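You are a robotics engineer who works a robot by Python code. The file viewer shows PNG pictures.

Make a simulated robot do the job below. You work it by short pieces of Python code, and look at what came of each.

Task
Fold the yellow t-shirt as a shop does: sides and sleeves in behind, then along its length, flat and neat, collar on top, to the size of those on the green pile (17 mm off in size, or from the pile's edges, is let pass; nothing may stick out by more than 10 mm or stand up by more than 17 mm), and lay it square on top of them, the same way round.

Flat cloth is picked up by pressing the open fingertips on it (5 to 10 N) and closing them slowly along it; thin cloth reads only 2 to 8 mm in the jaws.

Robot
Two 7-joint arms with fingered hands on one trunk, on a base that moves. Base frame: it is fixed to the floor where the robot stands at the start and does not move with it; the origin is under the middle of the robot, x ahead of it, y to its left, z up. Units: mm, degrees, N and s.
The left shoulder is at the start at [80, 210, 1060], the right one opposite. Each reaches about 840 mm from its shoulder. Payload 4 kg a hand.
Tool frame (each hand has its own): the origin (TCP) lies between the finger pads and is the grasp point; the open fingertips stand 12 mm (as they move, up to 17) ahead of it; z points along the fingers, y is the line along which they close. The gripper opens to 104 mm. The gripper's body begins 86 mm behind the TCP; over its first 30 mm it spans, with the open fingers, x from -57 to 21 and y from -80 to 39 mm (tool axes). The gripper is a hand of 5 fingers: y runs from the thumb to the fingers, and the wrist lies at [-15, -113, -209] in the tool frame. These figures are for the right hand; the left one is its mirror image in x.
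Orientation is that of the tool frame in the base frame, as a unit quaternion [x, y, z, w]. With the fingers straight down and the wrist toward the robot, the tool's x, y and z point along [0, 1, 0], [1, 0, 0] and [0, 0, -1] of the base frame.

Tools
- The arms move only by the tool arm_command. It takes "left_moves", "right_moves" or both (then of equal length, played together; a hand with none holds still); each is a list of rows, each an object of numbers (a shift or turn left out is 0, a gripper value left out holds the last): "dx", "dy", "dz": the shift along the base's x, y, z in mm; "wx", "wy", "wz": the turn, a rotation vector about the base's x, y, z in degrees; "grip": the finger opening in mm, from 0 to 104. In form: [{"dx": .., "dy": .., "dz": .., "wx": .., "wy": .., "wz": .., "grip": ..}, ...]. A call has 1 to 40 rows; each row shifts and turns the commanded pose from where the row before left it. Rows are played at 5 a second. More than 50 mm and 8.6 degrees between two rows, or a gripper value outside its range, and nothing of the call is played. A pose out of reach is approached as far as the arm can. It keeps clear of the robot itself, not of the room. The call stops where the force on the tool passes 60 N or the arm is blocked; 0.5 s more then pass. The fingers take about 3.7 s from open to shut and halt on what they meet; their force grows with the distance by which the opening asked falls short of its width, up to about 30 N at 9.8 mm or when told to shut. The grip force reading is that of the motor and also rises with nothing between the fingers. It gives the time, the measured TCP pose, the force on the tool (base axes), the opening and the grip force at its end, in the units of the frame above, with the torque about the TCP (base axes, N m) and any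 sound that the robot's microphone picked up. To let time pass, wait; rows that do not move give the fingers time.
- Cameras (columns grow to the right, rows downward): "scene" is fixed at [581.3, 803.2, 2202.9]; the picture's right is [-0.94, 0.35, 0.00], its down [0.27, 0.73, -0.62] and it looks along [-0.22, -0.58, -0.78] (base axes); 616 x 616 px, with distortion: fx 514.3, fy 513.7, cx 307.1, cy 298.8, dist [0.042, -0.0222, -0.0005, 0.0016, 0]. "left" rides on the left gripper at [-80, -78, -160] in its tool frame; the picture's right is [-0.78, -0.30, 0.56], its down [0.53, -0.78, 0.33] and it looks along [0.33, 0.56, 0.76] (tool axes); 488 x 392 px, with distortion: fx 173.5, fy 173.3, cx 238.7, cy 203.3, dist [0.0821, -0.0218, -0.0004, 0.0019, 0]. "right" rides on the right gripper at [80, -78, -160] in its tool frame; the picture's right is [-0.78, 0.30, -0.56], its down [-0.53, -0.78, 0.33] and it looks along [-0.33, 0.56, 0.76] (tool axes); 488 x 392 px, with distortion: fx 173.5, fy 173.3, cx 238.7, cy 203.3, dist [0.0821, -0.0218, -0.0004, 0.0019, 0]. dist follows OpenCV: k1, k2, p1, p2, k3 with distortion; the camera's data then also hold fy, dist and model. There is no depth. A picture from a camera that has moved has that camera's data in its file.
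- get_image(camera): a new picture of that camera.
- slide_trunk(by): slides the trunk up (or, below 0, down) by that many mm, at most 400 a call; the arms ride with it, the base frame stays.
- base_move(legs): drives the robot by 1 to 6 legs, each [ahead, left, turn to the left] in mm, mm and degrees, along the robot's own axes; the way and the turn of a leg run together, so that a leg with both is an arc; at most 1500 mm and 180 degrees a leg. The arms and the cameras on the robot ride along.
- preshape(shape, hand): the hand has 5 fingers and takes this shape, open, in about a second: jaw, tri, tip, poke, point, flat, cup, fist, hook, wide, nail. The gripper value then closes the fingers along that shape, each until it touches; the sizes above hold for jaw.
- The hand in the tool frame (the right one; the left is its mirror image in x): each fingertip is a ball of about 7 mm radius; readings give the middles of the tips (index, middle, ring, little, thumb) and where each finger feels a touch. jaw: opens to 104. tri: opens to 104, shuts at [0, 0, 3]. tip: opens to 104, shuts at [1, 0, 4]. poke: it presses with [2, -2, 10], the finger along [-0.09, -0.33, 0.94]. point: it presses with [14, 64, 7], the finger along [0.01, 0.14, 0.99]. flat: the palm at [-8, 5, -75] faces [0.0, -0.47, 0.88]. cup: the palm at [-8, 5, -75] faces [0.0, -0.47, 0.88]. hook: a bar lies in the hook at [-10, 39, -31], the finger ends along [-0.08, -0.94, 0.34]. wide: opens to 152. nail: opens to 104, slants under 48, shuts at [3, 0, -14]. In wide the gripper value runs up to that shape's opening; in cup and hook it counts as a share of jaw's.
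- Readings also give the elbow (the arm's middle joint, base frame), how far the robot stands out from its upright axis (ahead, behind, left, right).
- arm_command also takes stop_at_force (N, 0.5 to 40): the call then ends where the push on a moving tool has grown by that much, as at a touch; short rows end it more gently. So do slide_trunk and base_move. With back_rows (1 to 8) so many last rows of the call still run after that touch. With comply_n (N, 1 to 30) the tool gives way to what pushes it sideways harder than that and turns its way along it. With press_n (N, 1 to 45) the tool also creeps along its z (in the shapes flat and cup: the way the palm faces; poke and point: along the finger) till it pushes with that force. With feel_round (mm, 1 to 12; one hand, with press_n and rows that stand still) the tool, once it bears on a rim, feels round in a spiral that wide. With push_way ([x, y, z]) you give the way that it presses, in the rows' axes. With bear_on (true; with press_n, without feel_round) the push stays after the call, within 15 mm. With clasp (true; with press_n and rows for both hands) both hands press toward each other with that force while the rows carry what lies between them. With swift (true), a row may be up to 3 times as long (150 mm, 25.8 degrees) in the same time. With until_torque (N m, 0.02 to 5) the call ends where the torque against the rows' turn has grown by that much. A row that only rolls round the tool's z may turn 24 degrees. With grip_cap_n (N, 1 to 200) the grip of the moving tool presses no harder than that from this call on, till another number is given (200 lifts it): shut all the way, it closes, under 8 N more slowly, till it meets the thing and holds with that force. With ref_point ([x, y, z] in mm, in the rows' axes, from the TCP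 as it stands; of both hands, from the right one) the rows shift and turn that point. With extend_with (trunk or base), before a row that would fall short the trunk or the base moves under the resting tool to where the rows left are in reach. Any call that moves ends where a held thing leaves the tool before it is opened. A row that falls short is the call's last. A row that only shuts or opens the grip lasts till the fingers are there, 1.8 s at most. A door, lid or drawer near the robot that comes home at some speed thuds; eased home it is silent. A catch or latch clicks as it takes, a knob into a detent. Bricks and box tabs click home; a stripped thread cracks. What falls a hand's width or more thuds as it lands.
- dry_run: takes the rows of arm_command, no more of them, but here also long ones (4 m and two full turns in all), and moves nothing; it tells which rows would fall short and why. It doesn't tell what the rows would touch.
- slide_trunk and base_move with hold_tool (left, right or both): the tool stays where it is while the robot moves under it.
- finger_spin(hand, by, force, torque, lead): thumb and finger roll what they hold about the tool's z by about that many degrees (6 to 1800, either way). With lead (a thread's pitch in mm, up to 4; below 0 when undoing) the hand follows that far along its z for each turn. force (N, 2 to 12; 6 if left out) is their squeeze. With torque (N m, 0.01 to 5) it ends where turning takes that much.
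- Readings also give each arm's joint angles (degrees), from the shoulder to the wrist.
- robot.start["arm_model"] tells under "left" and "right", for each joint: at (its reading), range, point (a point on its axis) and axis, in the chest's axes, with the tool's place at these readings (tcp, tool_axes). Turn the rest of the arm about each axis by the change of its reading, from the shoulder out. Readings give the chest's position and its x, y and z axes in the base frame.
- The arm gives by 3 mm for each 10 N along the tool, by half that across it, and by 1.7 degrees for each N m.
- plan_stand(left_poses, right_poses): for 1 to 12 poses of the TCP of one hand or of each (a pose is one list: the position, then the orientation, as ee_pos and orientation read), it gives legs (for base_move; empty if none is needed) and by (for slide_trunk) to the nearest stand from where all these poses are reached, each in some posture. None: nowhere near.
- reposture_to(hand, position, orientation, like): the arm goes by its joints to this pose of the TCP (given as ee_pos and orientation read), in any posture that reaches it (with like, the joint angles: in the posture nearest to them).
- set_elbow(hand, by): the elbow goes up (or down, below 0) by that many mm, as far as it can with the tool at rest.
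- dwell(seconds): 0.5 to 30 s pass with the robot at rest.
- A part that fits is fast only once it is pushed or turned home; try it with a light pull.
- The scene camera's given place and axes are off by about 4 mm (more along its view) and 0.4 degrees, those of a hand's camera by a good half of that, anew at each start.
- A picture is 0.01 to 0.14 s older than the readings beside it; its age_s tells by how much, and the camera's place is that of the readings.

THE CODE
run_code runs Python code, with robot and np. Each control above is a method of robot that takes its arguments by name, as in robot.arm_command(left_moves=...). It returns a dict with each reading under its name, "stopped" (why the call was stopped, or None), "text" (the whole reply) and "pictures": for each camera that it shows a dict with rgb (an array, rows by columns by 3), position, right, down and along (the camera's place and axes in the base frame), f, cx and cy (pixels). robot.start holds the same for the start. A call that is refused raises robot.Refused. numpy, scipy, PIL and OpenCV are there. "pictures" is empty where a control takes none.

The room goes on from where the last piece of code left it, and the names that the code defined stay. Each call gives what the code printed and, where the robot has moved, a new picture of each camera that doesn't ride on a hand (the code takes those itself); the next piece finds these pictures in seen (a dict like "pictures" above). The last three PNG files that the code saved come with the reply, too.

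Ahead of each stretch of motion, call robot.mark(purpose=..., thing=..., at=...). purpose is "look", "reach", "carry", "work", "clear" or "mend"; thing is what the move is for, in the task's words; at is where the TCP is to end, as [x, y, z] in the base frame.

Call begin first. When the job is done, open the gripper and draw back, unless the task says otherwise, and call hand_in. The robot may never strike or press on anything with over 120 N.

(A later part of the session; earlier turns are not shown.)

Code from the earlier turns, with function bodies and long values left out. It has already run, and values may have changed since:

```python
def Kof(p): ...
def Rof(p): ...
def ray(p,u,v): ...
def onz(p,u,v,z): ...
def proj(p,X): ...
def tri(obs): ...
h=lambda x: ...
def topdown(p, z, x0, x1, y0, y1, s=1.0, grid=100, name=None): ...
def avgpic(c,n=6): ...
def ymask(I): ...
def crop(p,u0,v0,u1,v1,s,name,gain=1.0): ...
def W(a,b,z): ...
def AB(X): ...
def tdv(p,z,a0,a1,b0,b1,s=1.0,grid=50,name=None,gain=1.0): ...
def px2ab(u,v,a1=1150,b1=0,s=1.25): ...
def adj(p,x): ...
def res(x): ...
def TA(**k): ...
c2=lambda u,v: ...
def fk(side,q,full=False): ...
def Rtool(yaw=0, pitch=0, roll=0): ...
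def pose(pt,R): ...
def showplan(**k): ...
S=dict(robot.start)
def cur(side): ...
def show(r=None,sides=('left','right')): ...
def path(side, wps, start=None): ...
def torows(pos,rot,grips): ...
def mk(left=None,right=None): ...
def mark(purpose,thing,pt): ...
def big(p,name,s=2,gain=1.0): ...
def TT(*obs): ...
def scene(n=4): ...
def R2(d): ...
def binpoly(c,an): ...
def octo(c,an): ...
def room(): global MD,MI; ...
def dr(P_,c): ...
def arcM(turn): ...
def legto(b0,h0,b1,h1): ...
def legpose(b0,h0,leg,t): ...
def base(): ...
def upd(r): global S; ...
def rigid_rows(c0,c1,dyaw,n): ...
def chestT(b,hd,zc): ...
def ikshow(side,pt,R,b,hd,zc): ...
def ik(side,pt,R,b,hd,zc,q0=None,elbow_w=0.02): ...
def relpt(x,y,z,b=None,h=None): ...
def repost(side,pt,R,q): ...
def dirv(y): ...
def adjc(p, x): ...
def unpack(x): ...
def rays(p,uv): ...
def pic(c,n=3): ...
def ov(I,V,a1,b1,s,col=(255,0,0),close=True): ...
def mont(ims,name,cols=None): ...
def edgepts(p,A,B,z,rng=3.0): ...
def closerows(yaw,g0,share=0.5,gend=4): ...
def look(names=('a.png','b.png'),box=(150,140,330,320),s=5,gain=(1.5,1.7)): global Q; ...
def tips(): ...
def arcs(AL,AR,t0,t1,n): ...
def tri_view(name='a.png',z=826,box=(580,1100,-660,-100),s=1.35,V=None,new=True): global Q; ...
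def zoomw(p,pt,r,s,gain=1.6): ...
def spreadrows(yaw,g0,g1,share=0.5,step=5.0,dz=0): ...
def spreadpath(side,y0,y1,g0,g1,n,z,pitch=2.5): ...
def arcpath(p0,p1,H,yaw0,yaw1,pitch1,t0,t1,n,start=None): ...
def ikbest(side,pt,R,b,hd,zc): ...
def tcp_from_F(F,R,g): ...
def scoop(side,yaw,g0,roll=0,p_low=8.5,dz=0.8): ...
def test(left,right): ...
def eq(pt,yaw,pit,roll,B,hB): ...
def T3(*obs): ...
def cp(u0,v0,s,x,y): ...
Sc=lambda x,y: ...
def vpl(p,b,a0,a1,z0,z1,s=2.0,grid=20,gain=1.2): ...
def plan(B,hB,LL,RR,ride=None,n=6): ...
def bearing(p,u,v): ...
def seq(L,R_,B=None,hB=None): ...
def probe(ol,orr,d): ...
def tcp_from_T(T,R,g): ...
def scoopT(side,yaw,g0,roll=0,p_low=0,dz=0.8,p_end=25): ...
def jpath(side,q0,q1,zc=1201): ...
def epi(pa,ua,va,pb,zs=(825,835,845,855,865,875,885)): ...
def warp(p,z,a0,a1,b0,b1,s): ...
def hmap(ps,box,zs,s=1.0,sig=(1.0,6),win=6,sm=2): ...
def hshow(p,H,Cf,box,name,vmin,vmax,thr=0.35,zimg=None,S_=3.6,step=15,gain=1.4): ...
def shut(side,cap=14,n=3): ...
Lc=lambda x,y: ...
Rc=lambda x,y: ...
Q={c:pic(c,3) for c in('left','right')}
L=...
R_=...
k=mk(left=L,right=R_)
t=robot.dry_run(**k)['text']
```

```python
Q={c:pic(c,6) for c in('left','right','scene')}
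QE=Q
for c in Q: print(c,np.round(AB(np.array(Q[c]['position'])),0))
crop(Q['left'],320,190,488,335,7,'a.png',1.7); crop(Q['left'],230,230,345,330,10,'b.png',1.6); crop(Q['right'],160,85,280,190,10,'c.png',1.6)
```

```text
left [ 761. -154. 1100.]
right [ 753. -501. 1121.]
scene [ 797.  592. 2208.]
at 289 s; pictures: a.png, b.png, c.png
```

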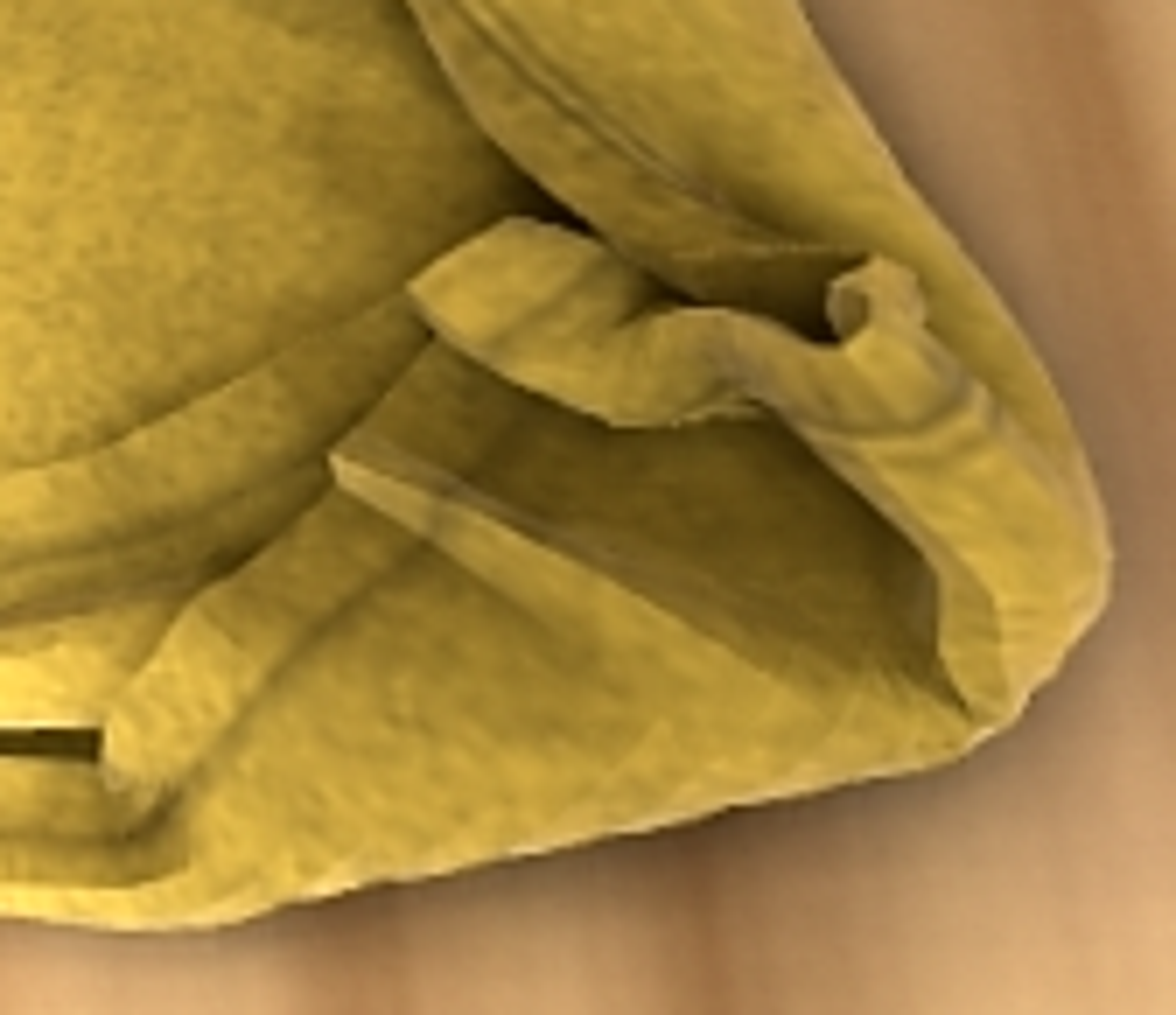

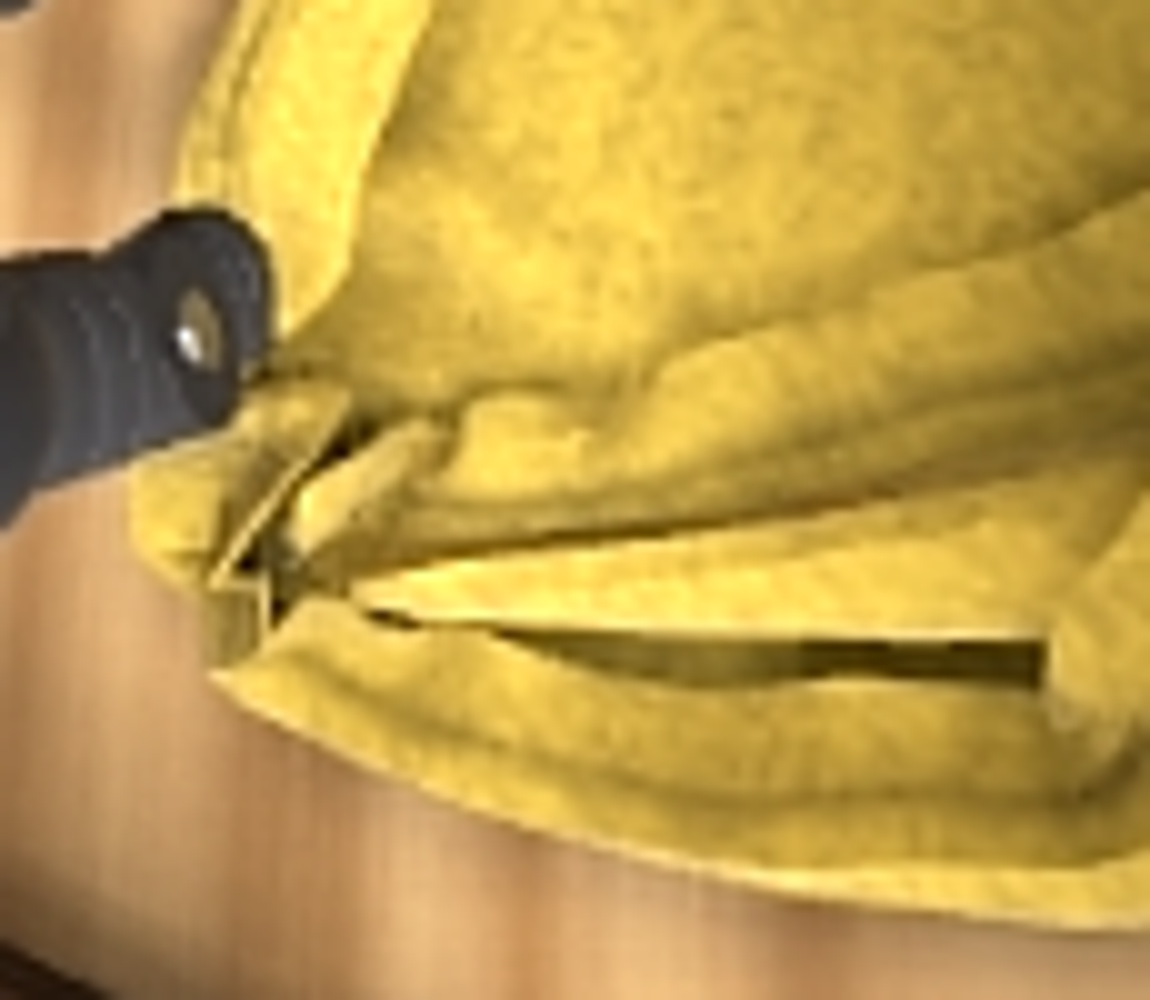

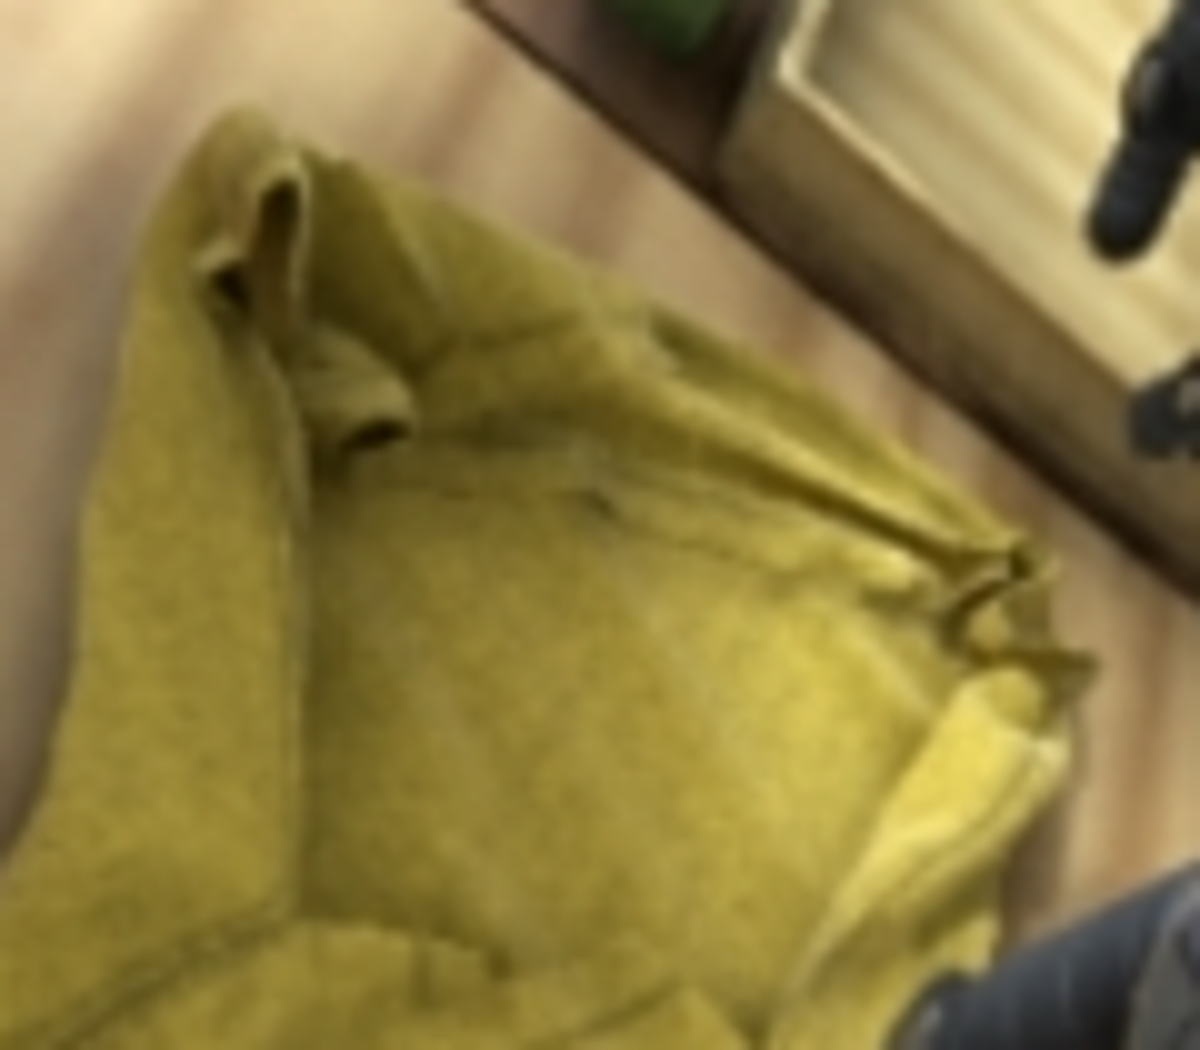

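```python
Rg=Rtool(86,0,0)
mark('mend','collar of the yellow t-shirt (pull the shirt back and hold it)',(853,-460,835))
r=robot.arm_command(**mk(right=[(4,(851,-458,880),Rg,28),(3,(852,-461,846),Rg,None)])); upd(r)
r=robot.arm_command(right_moves=[dict(dz=-3)]*6,stop_at_force=5); show(r,('right',))
r=robot.arm_command(right_moves=closerows(86,28,share=0.35),press_n=6,grip_cap_n=14); show(r,('right',))
if S['right_finger_force']<8: shut('right')
tips()
Q={c:pic(c,3) for c in('left','right')}
crop(Q['right'],150,150,320,310,6,'a.png',1.7)
```

```text
right_moves 7 max step 24.9 0.9
stopped: stopped in row 6 (right hand): the force on the tool changed by as much as was asked; the commanded pose now lies on the row's line, as far along as the tool got t 292.9
right tcp [ 853.4 -460.8  832.8] z_ax [ 0.  0. -1.] y_ax [0.07 1.   0.  ] F [-0.  -1.   3.2] open 27.0 gf 0.0 elbow [ 600. -715.  974.] q [46.0, 41.8, -69.8, 86.0, 71.5, -81.0, -59.7]
base [ 402. -351.] -0.4 chest z 1202.0
stopped: None t 295.4
right tcp [ 854.  -453.3  831.8] z_ax [ 0. -0. -1.] y_ax [ 0.07  1.   -0.  ] F [-0.1 -2.8  7.9] open 10.8 gf 13.9 elbow [ 604. -712.  974.] q [44.7, 41.8, -69.8, 85.9, 70.8, -80.2, -58.7]
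base [ 402. -351.] -0.4 chest z 1202.0
left [[-5.6, 22.3, 4.7], [10.8, 22.9, 3.4], [27.6, 23.5, 1.4], [41.9, 24.5, -12.3], [0.6, -23.5, 2.5]] None
right [[5.8, 9.5, 3.3], [-11.4, 10.5, 3.0], [-27.6, 7.5, 1.5], [-43.3, 9.9, -11.9], [2.2, -4.5, -0.6]] None
at 295 s; pictures: scene, a.png
```

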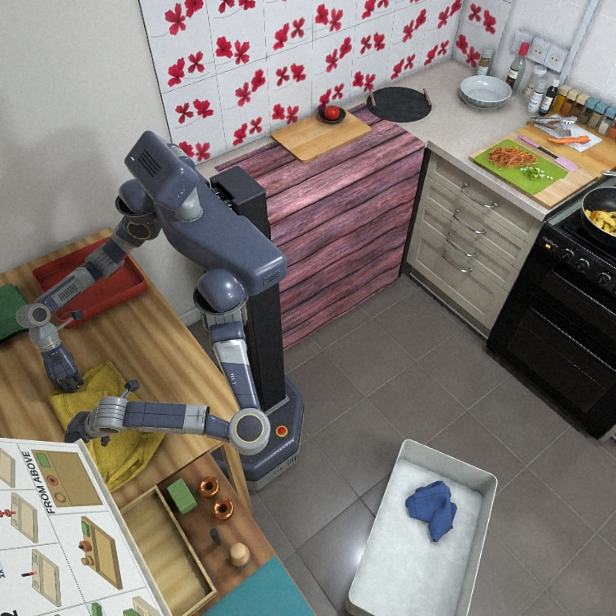

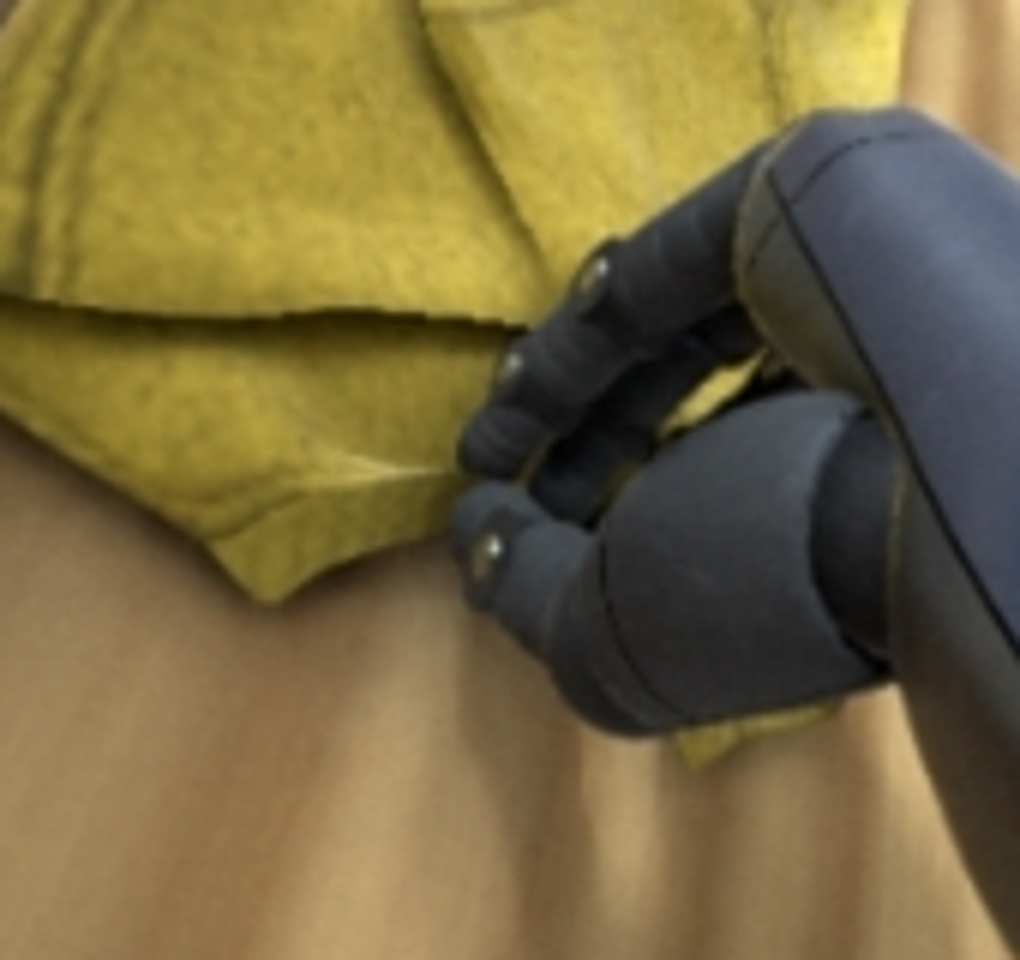

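```python
mark('mend','yellow t-shirt (pull it back from the table end)',(843,-570,840))
r=robot.arm_command(**mk(right=[(2,(854,-454,839),None,None),(2,(853,-465,842),None,None),(7,(843,-570,842),None,None)])); show(r,('right',)); tips()
tri_view('a.png',z=832,box=(660,1040,-620,-110),s=1.6)
crop(Q['right'],150,150,320,310,6,'b.png',1.7)
```

```text
right_moves 11 max step 21.5 0.0
stopped: None t 298.1
right tcp [ 842.4 -570.3  839. ] z_ax [ 0. -0. -1.] y_ax [ 0.07  1.   -0.  ] F [-0.1  0.6  0.5] open 6.8 gf 14.3 elbow [ 560. -744.  978.] q [60.5, 43.2, -68.1, 84.7, 76.0, -90.4, -72.9]
base [ 402. -351.] -0.4 chest z 1202.0
left [[-5.6, 22.3, 4.7], [10.8, 22.9, 3.4], [27.6, 23.5, 1.4], [41.9, 24.5, -12.3], [0.6, -23.5, 2.5]] None
right [[5.9, 9.9, 3.9], [-11.3, 8.9, 2.5], [-27.9, 5.2, 0.7], [-42.9, 6.5, -12.3], [1.2, -2.4, -0.2]] None
at 298 s; pictures: scene, a.png, b.png
```

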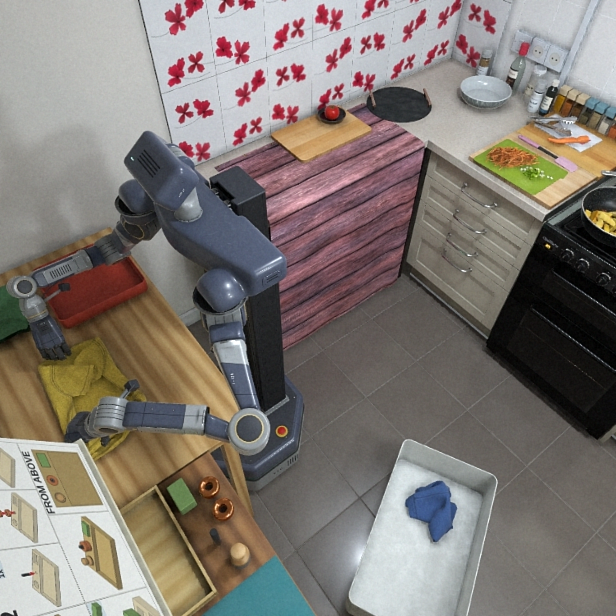

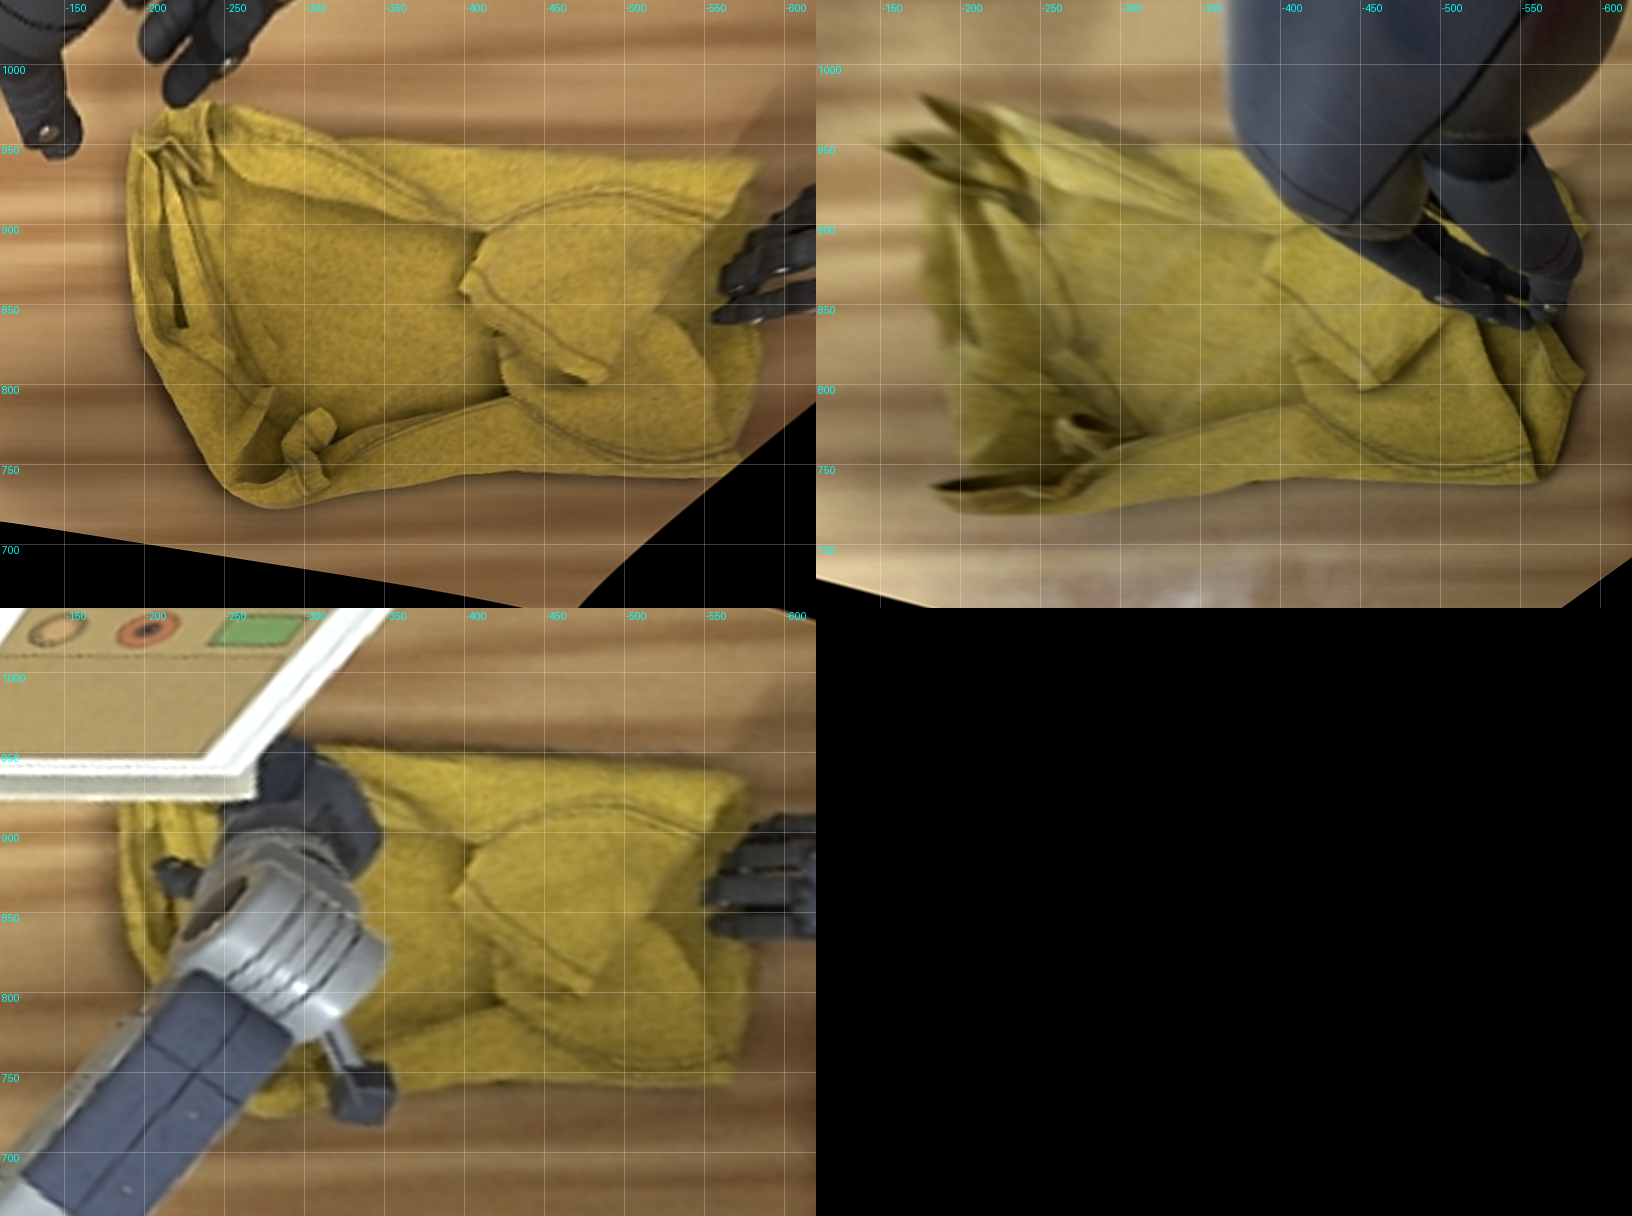

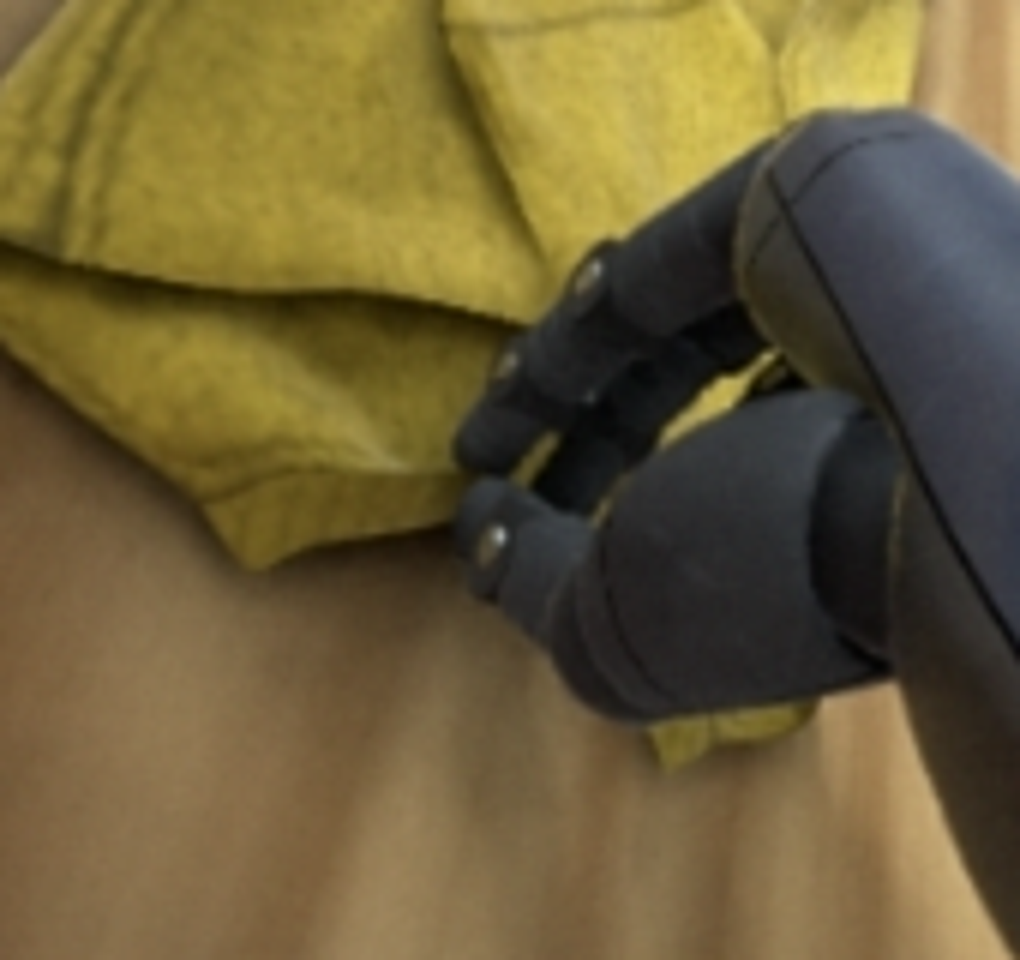

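```python
QF=Q
mark('mend','near hem corner of the yellow t-shirt',(772,-298,846))
k=mk(left=[(7,(775,-296,905),Rtool(-70,0,0),36)]); t=robot.dry_run(**k)['text']; print(t[:100])
r=robot.arm_command(**k); show(r,('left',))
Q={c:pic(c,5) for c in('left','right')}
for c in Q: print(c,np.round(AB(np.array(Q[c]['position'])),0))
box=(700,850,-370,-200)
H,Cf=hmap([Q['left'],QF['left']],box,np.arange(818,892,2),s=1.5,win=4,sm=1)
hshow(QF['left'],H,Cf,box,'a.png',822,880,thr=0.4,zimg=840,step=10,S_=4.6)
crop(Q['left'],190,170,360,340,6,'b.png',1.6); crop(Q['right'],110,40,260,170,7,'c.png',1.7)
```

```text
left_moves 7 max step 30.2 1.7
every row is in reach
left fingertips at the last pose, as now bent (base frame): [[837.0, -69.0, 90
stopped: None t 300.7
left tcp [ 775.1 -295.5  904.7] z_ax [ 0.  0. -1.] y_ax [ 0.34 -0.94  0.  ] F [ 0.3 -1.1 -1.2] open 34.9 gf 0.1 elbow [ 631.   92. 1087.] q [53.3, 67.1, -97.4, 116.1, 70.6, -56.9, -7.5]
base [ 402. -351.] -0.4 chest z 1201.4
left [ 675. -254. 1063.]
right [ 761. -636. 1001.]
at 301 s; pictures: scene, a.png, b.png, c.png
```

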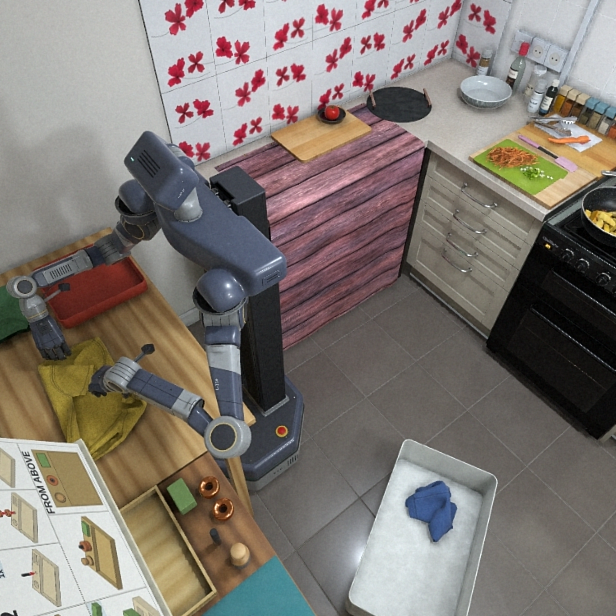

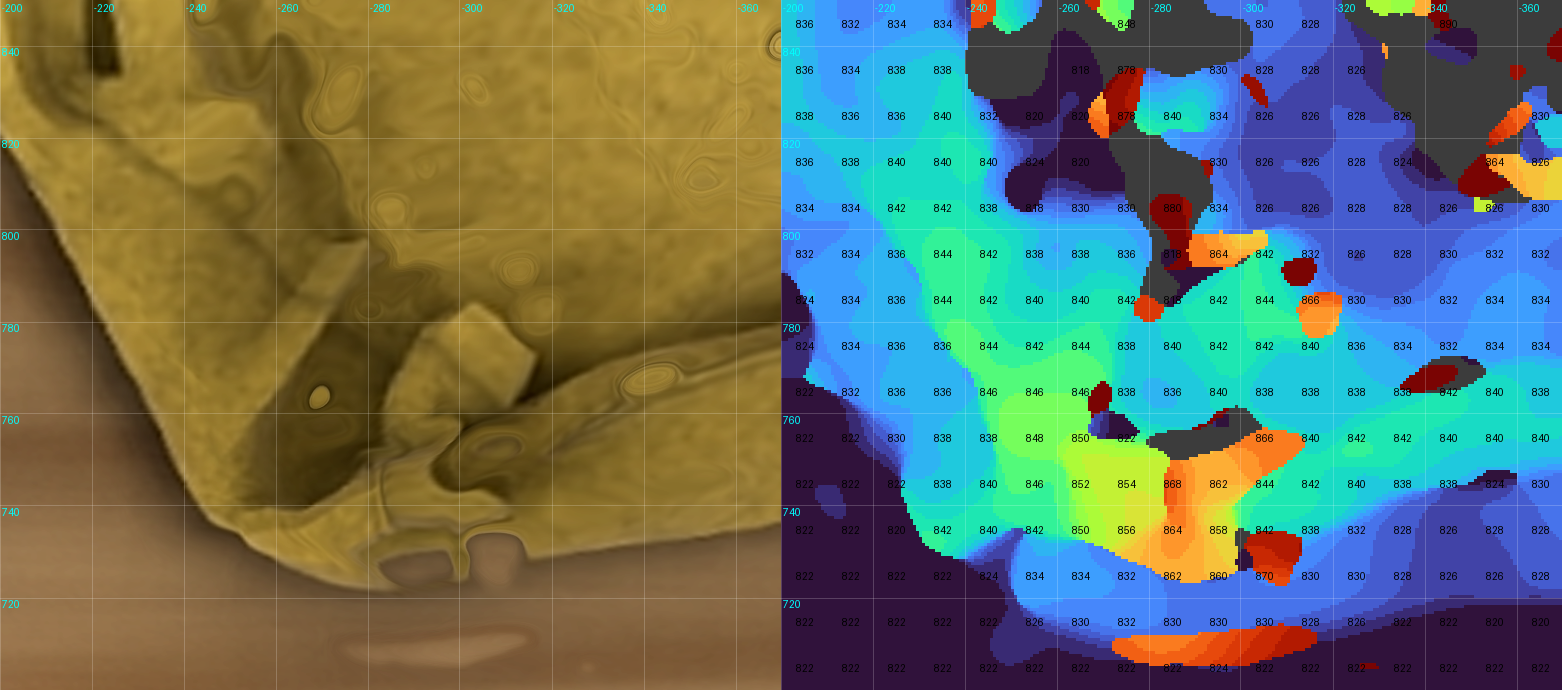

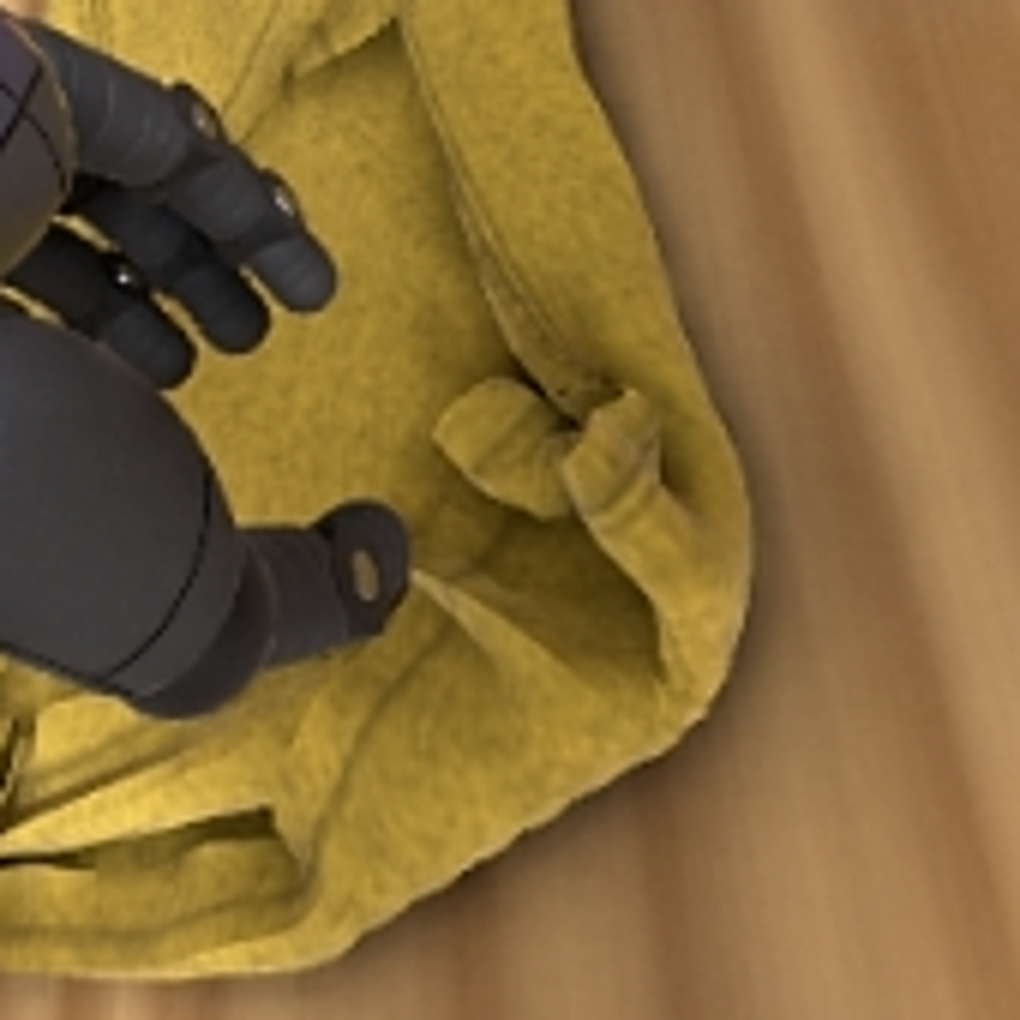

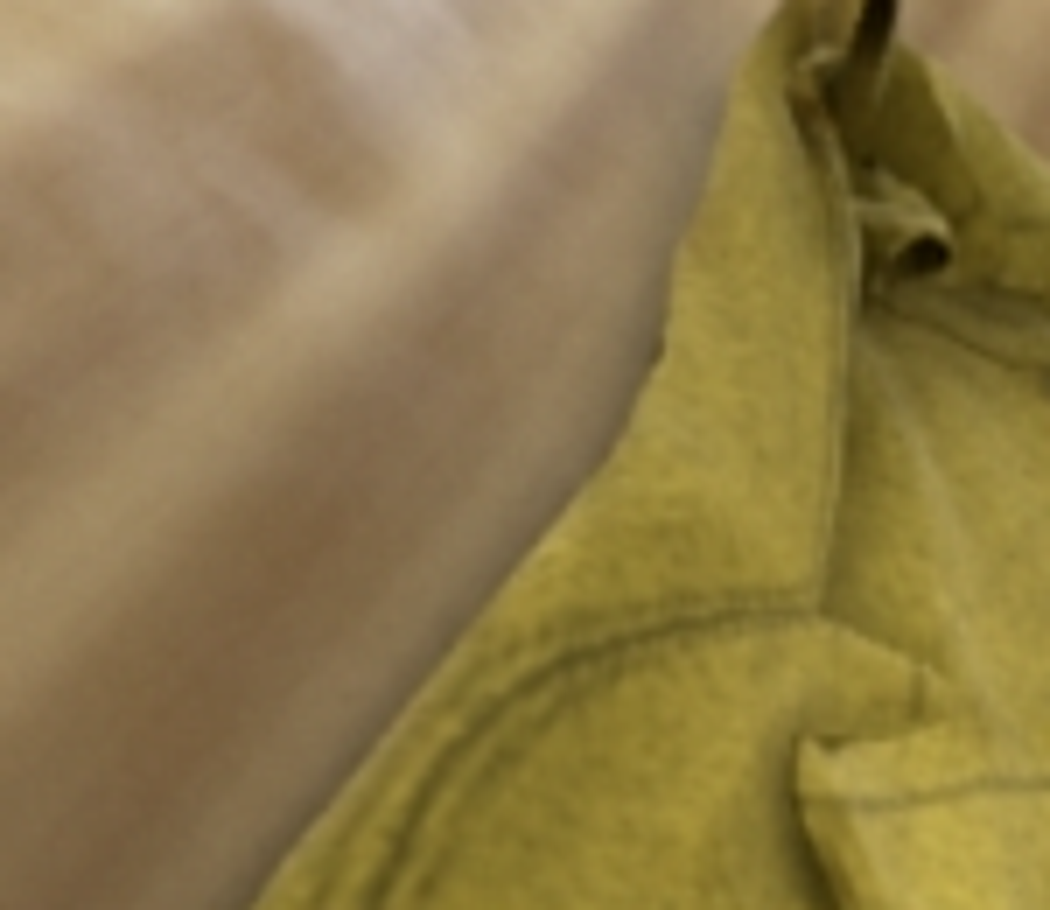

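```python
r=robot.arm_command(**mk(left=[(5,(778,-302,839.5),Rtool(-72,0,0),28)])); show(r,('left',))
shut('left'); tips()
Q={c:pic(c,3) for c in('left','right')}
crop(Q['left'],190,170,360,340,6,'a.png',1.6); crop(Q['right'],170,10,300,130,7,'b.png',1.7)
```

```text
left_moves 5 max step 16.3 0.4
stopped: None t 302.2
left tcp [ 778.2 -302.1  838.9] z_ax [-0. -0. -1.] y_ax [ 0.31 -0.95  0.  ] F [-1.3 -0.3 -1.1] open 28.4 gf 0.0 elbow [ 625.   82. 1060.] q [53.4, 60.6, -106.2, 108.5, 65.8, -49.5, -14.4]
base [ 402. -351.] -0.4 chest z 1202.4
stopped: None t 304.5
left tcp [ 778.1 -302.1  839.2] z_ax [-0. -0. -1.] y_ax [ 0.31 -0.95  0.  ] F [-1.  -0.2 -0.8] open 0.0 gf 13.9 elbow [ 625.   82. 1060.] q [53.4, 60.7, -106.2, 108.6, 65.7, -49.5, -14.3]
base [ 402. -351.] -0.4 chest z 1202.4
left [[-6.9, 7.0, 5.4], [10.5, -2.2, 3.2], [27.8, -0.2, 0.7], [42.2, 2.4, -11.9], [0.0, -5.1, 2.9]] None
right [[5.9, 9.9, 3.9], [-11.3, 8.9, 2.5], [-27.9, 5.2, 0.7], [-42.9, 6.5, -12.3], [1.2, -2.4, -0.2]] None
at 305 s; pictures: scene, a.png, b.png
```

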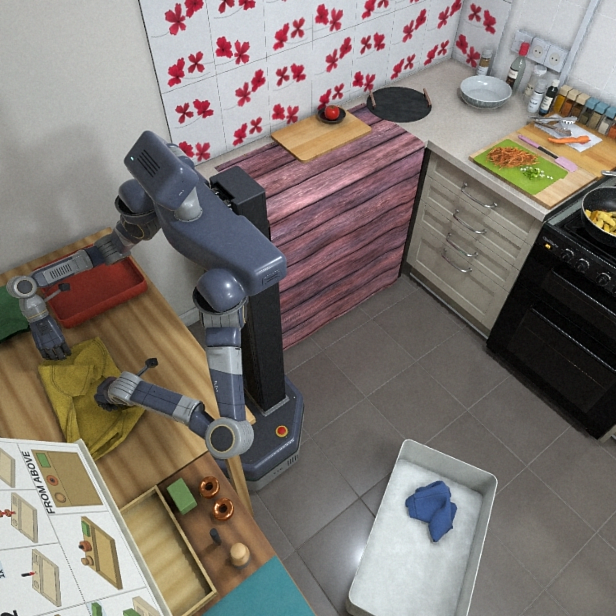

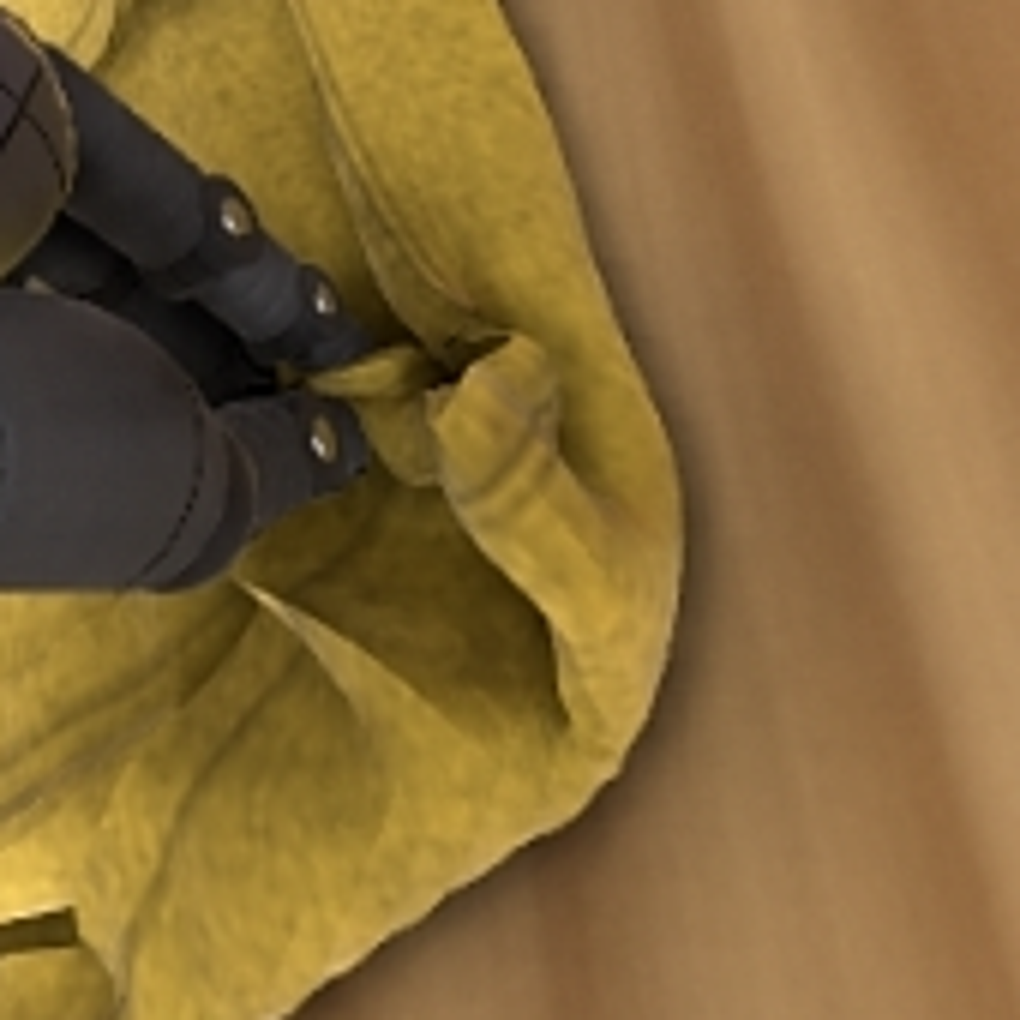

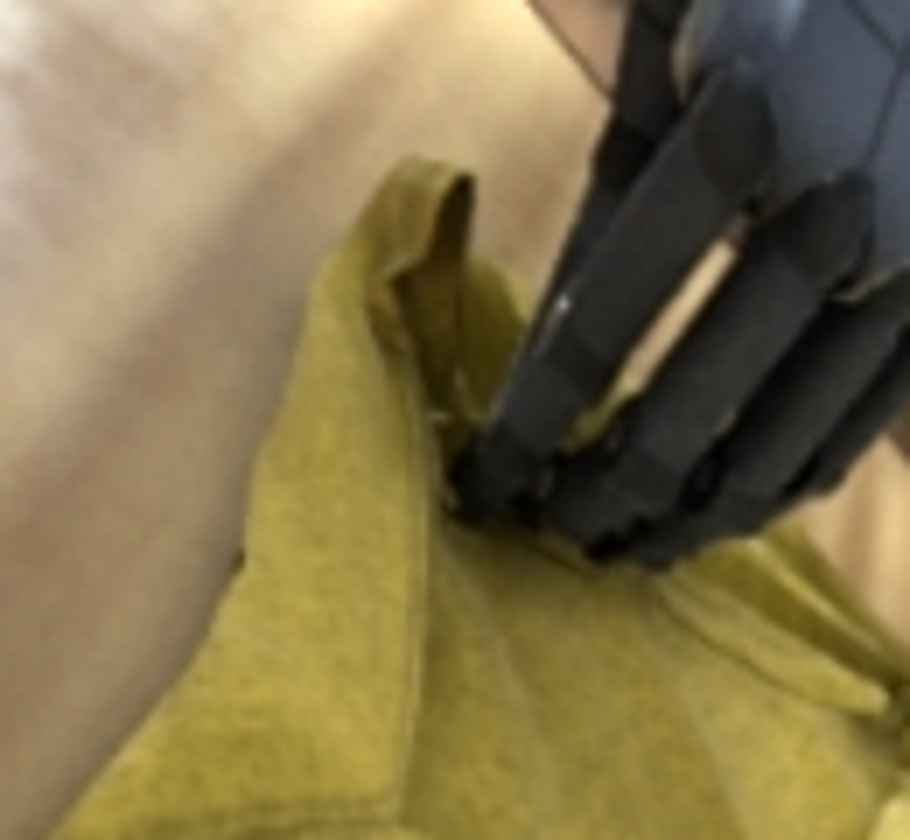

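```python
mark('mend','near hem corner of the yellow t-shirt',(735,-190,875))
r=robot.arm_command(**mk(left=[(3,(772,-285,890),Rtool(-72,4,0),None),(5,(738,-195,880),Rtool(-72,10,0),None)])); show(r); 
tri_view('a.png',z=832,box=(660,1040,-620,-110),s=1.6)
big(Q['left'],'b.png',3,1.4)
```

```text
left_moves 8 max step 26.6 1.3
stopped: None t 306.7
left tcp [ 738.2 -194.6  879.6] z_ax [ 0.06 -0.17 -0.98] y_ax [ 0.3  -0.94  0.17] F [ 0.6 -0.7 -0.6] open 0.0 gf 14.0 elbow [ 465.  133. 1079.] q [89.7, 64.5, -110.2, 117.6, 93.4, -51.1, -52.3]
right tcp [ 842.9 -570.   838.7] z_ax [ 0. -0. -1.] y_ax [ 0.07  1.   -0.  ] F [-0.5  0.1  0.3] open 6.8 gf 14.1 elbow [ 561. -745.  979.] q [60.3, 43.3, -68.1, 84.6, 76.0, -90.3, -72.9]
base [ 402. -351.] -0.4 chest z 1202.0
at 307 s; pictures: scene, a.png, b.png
```

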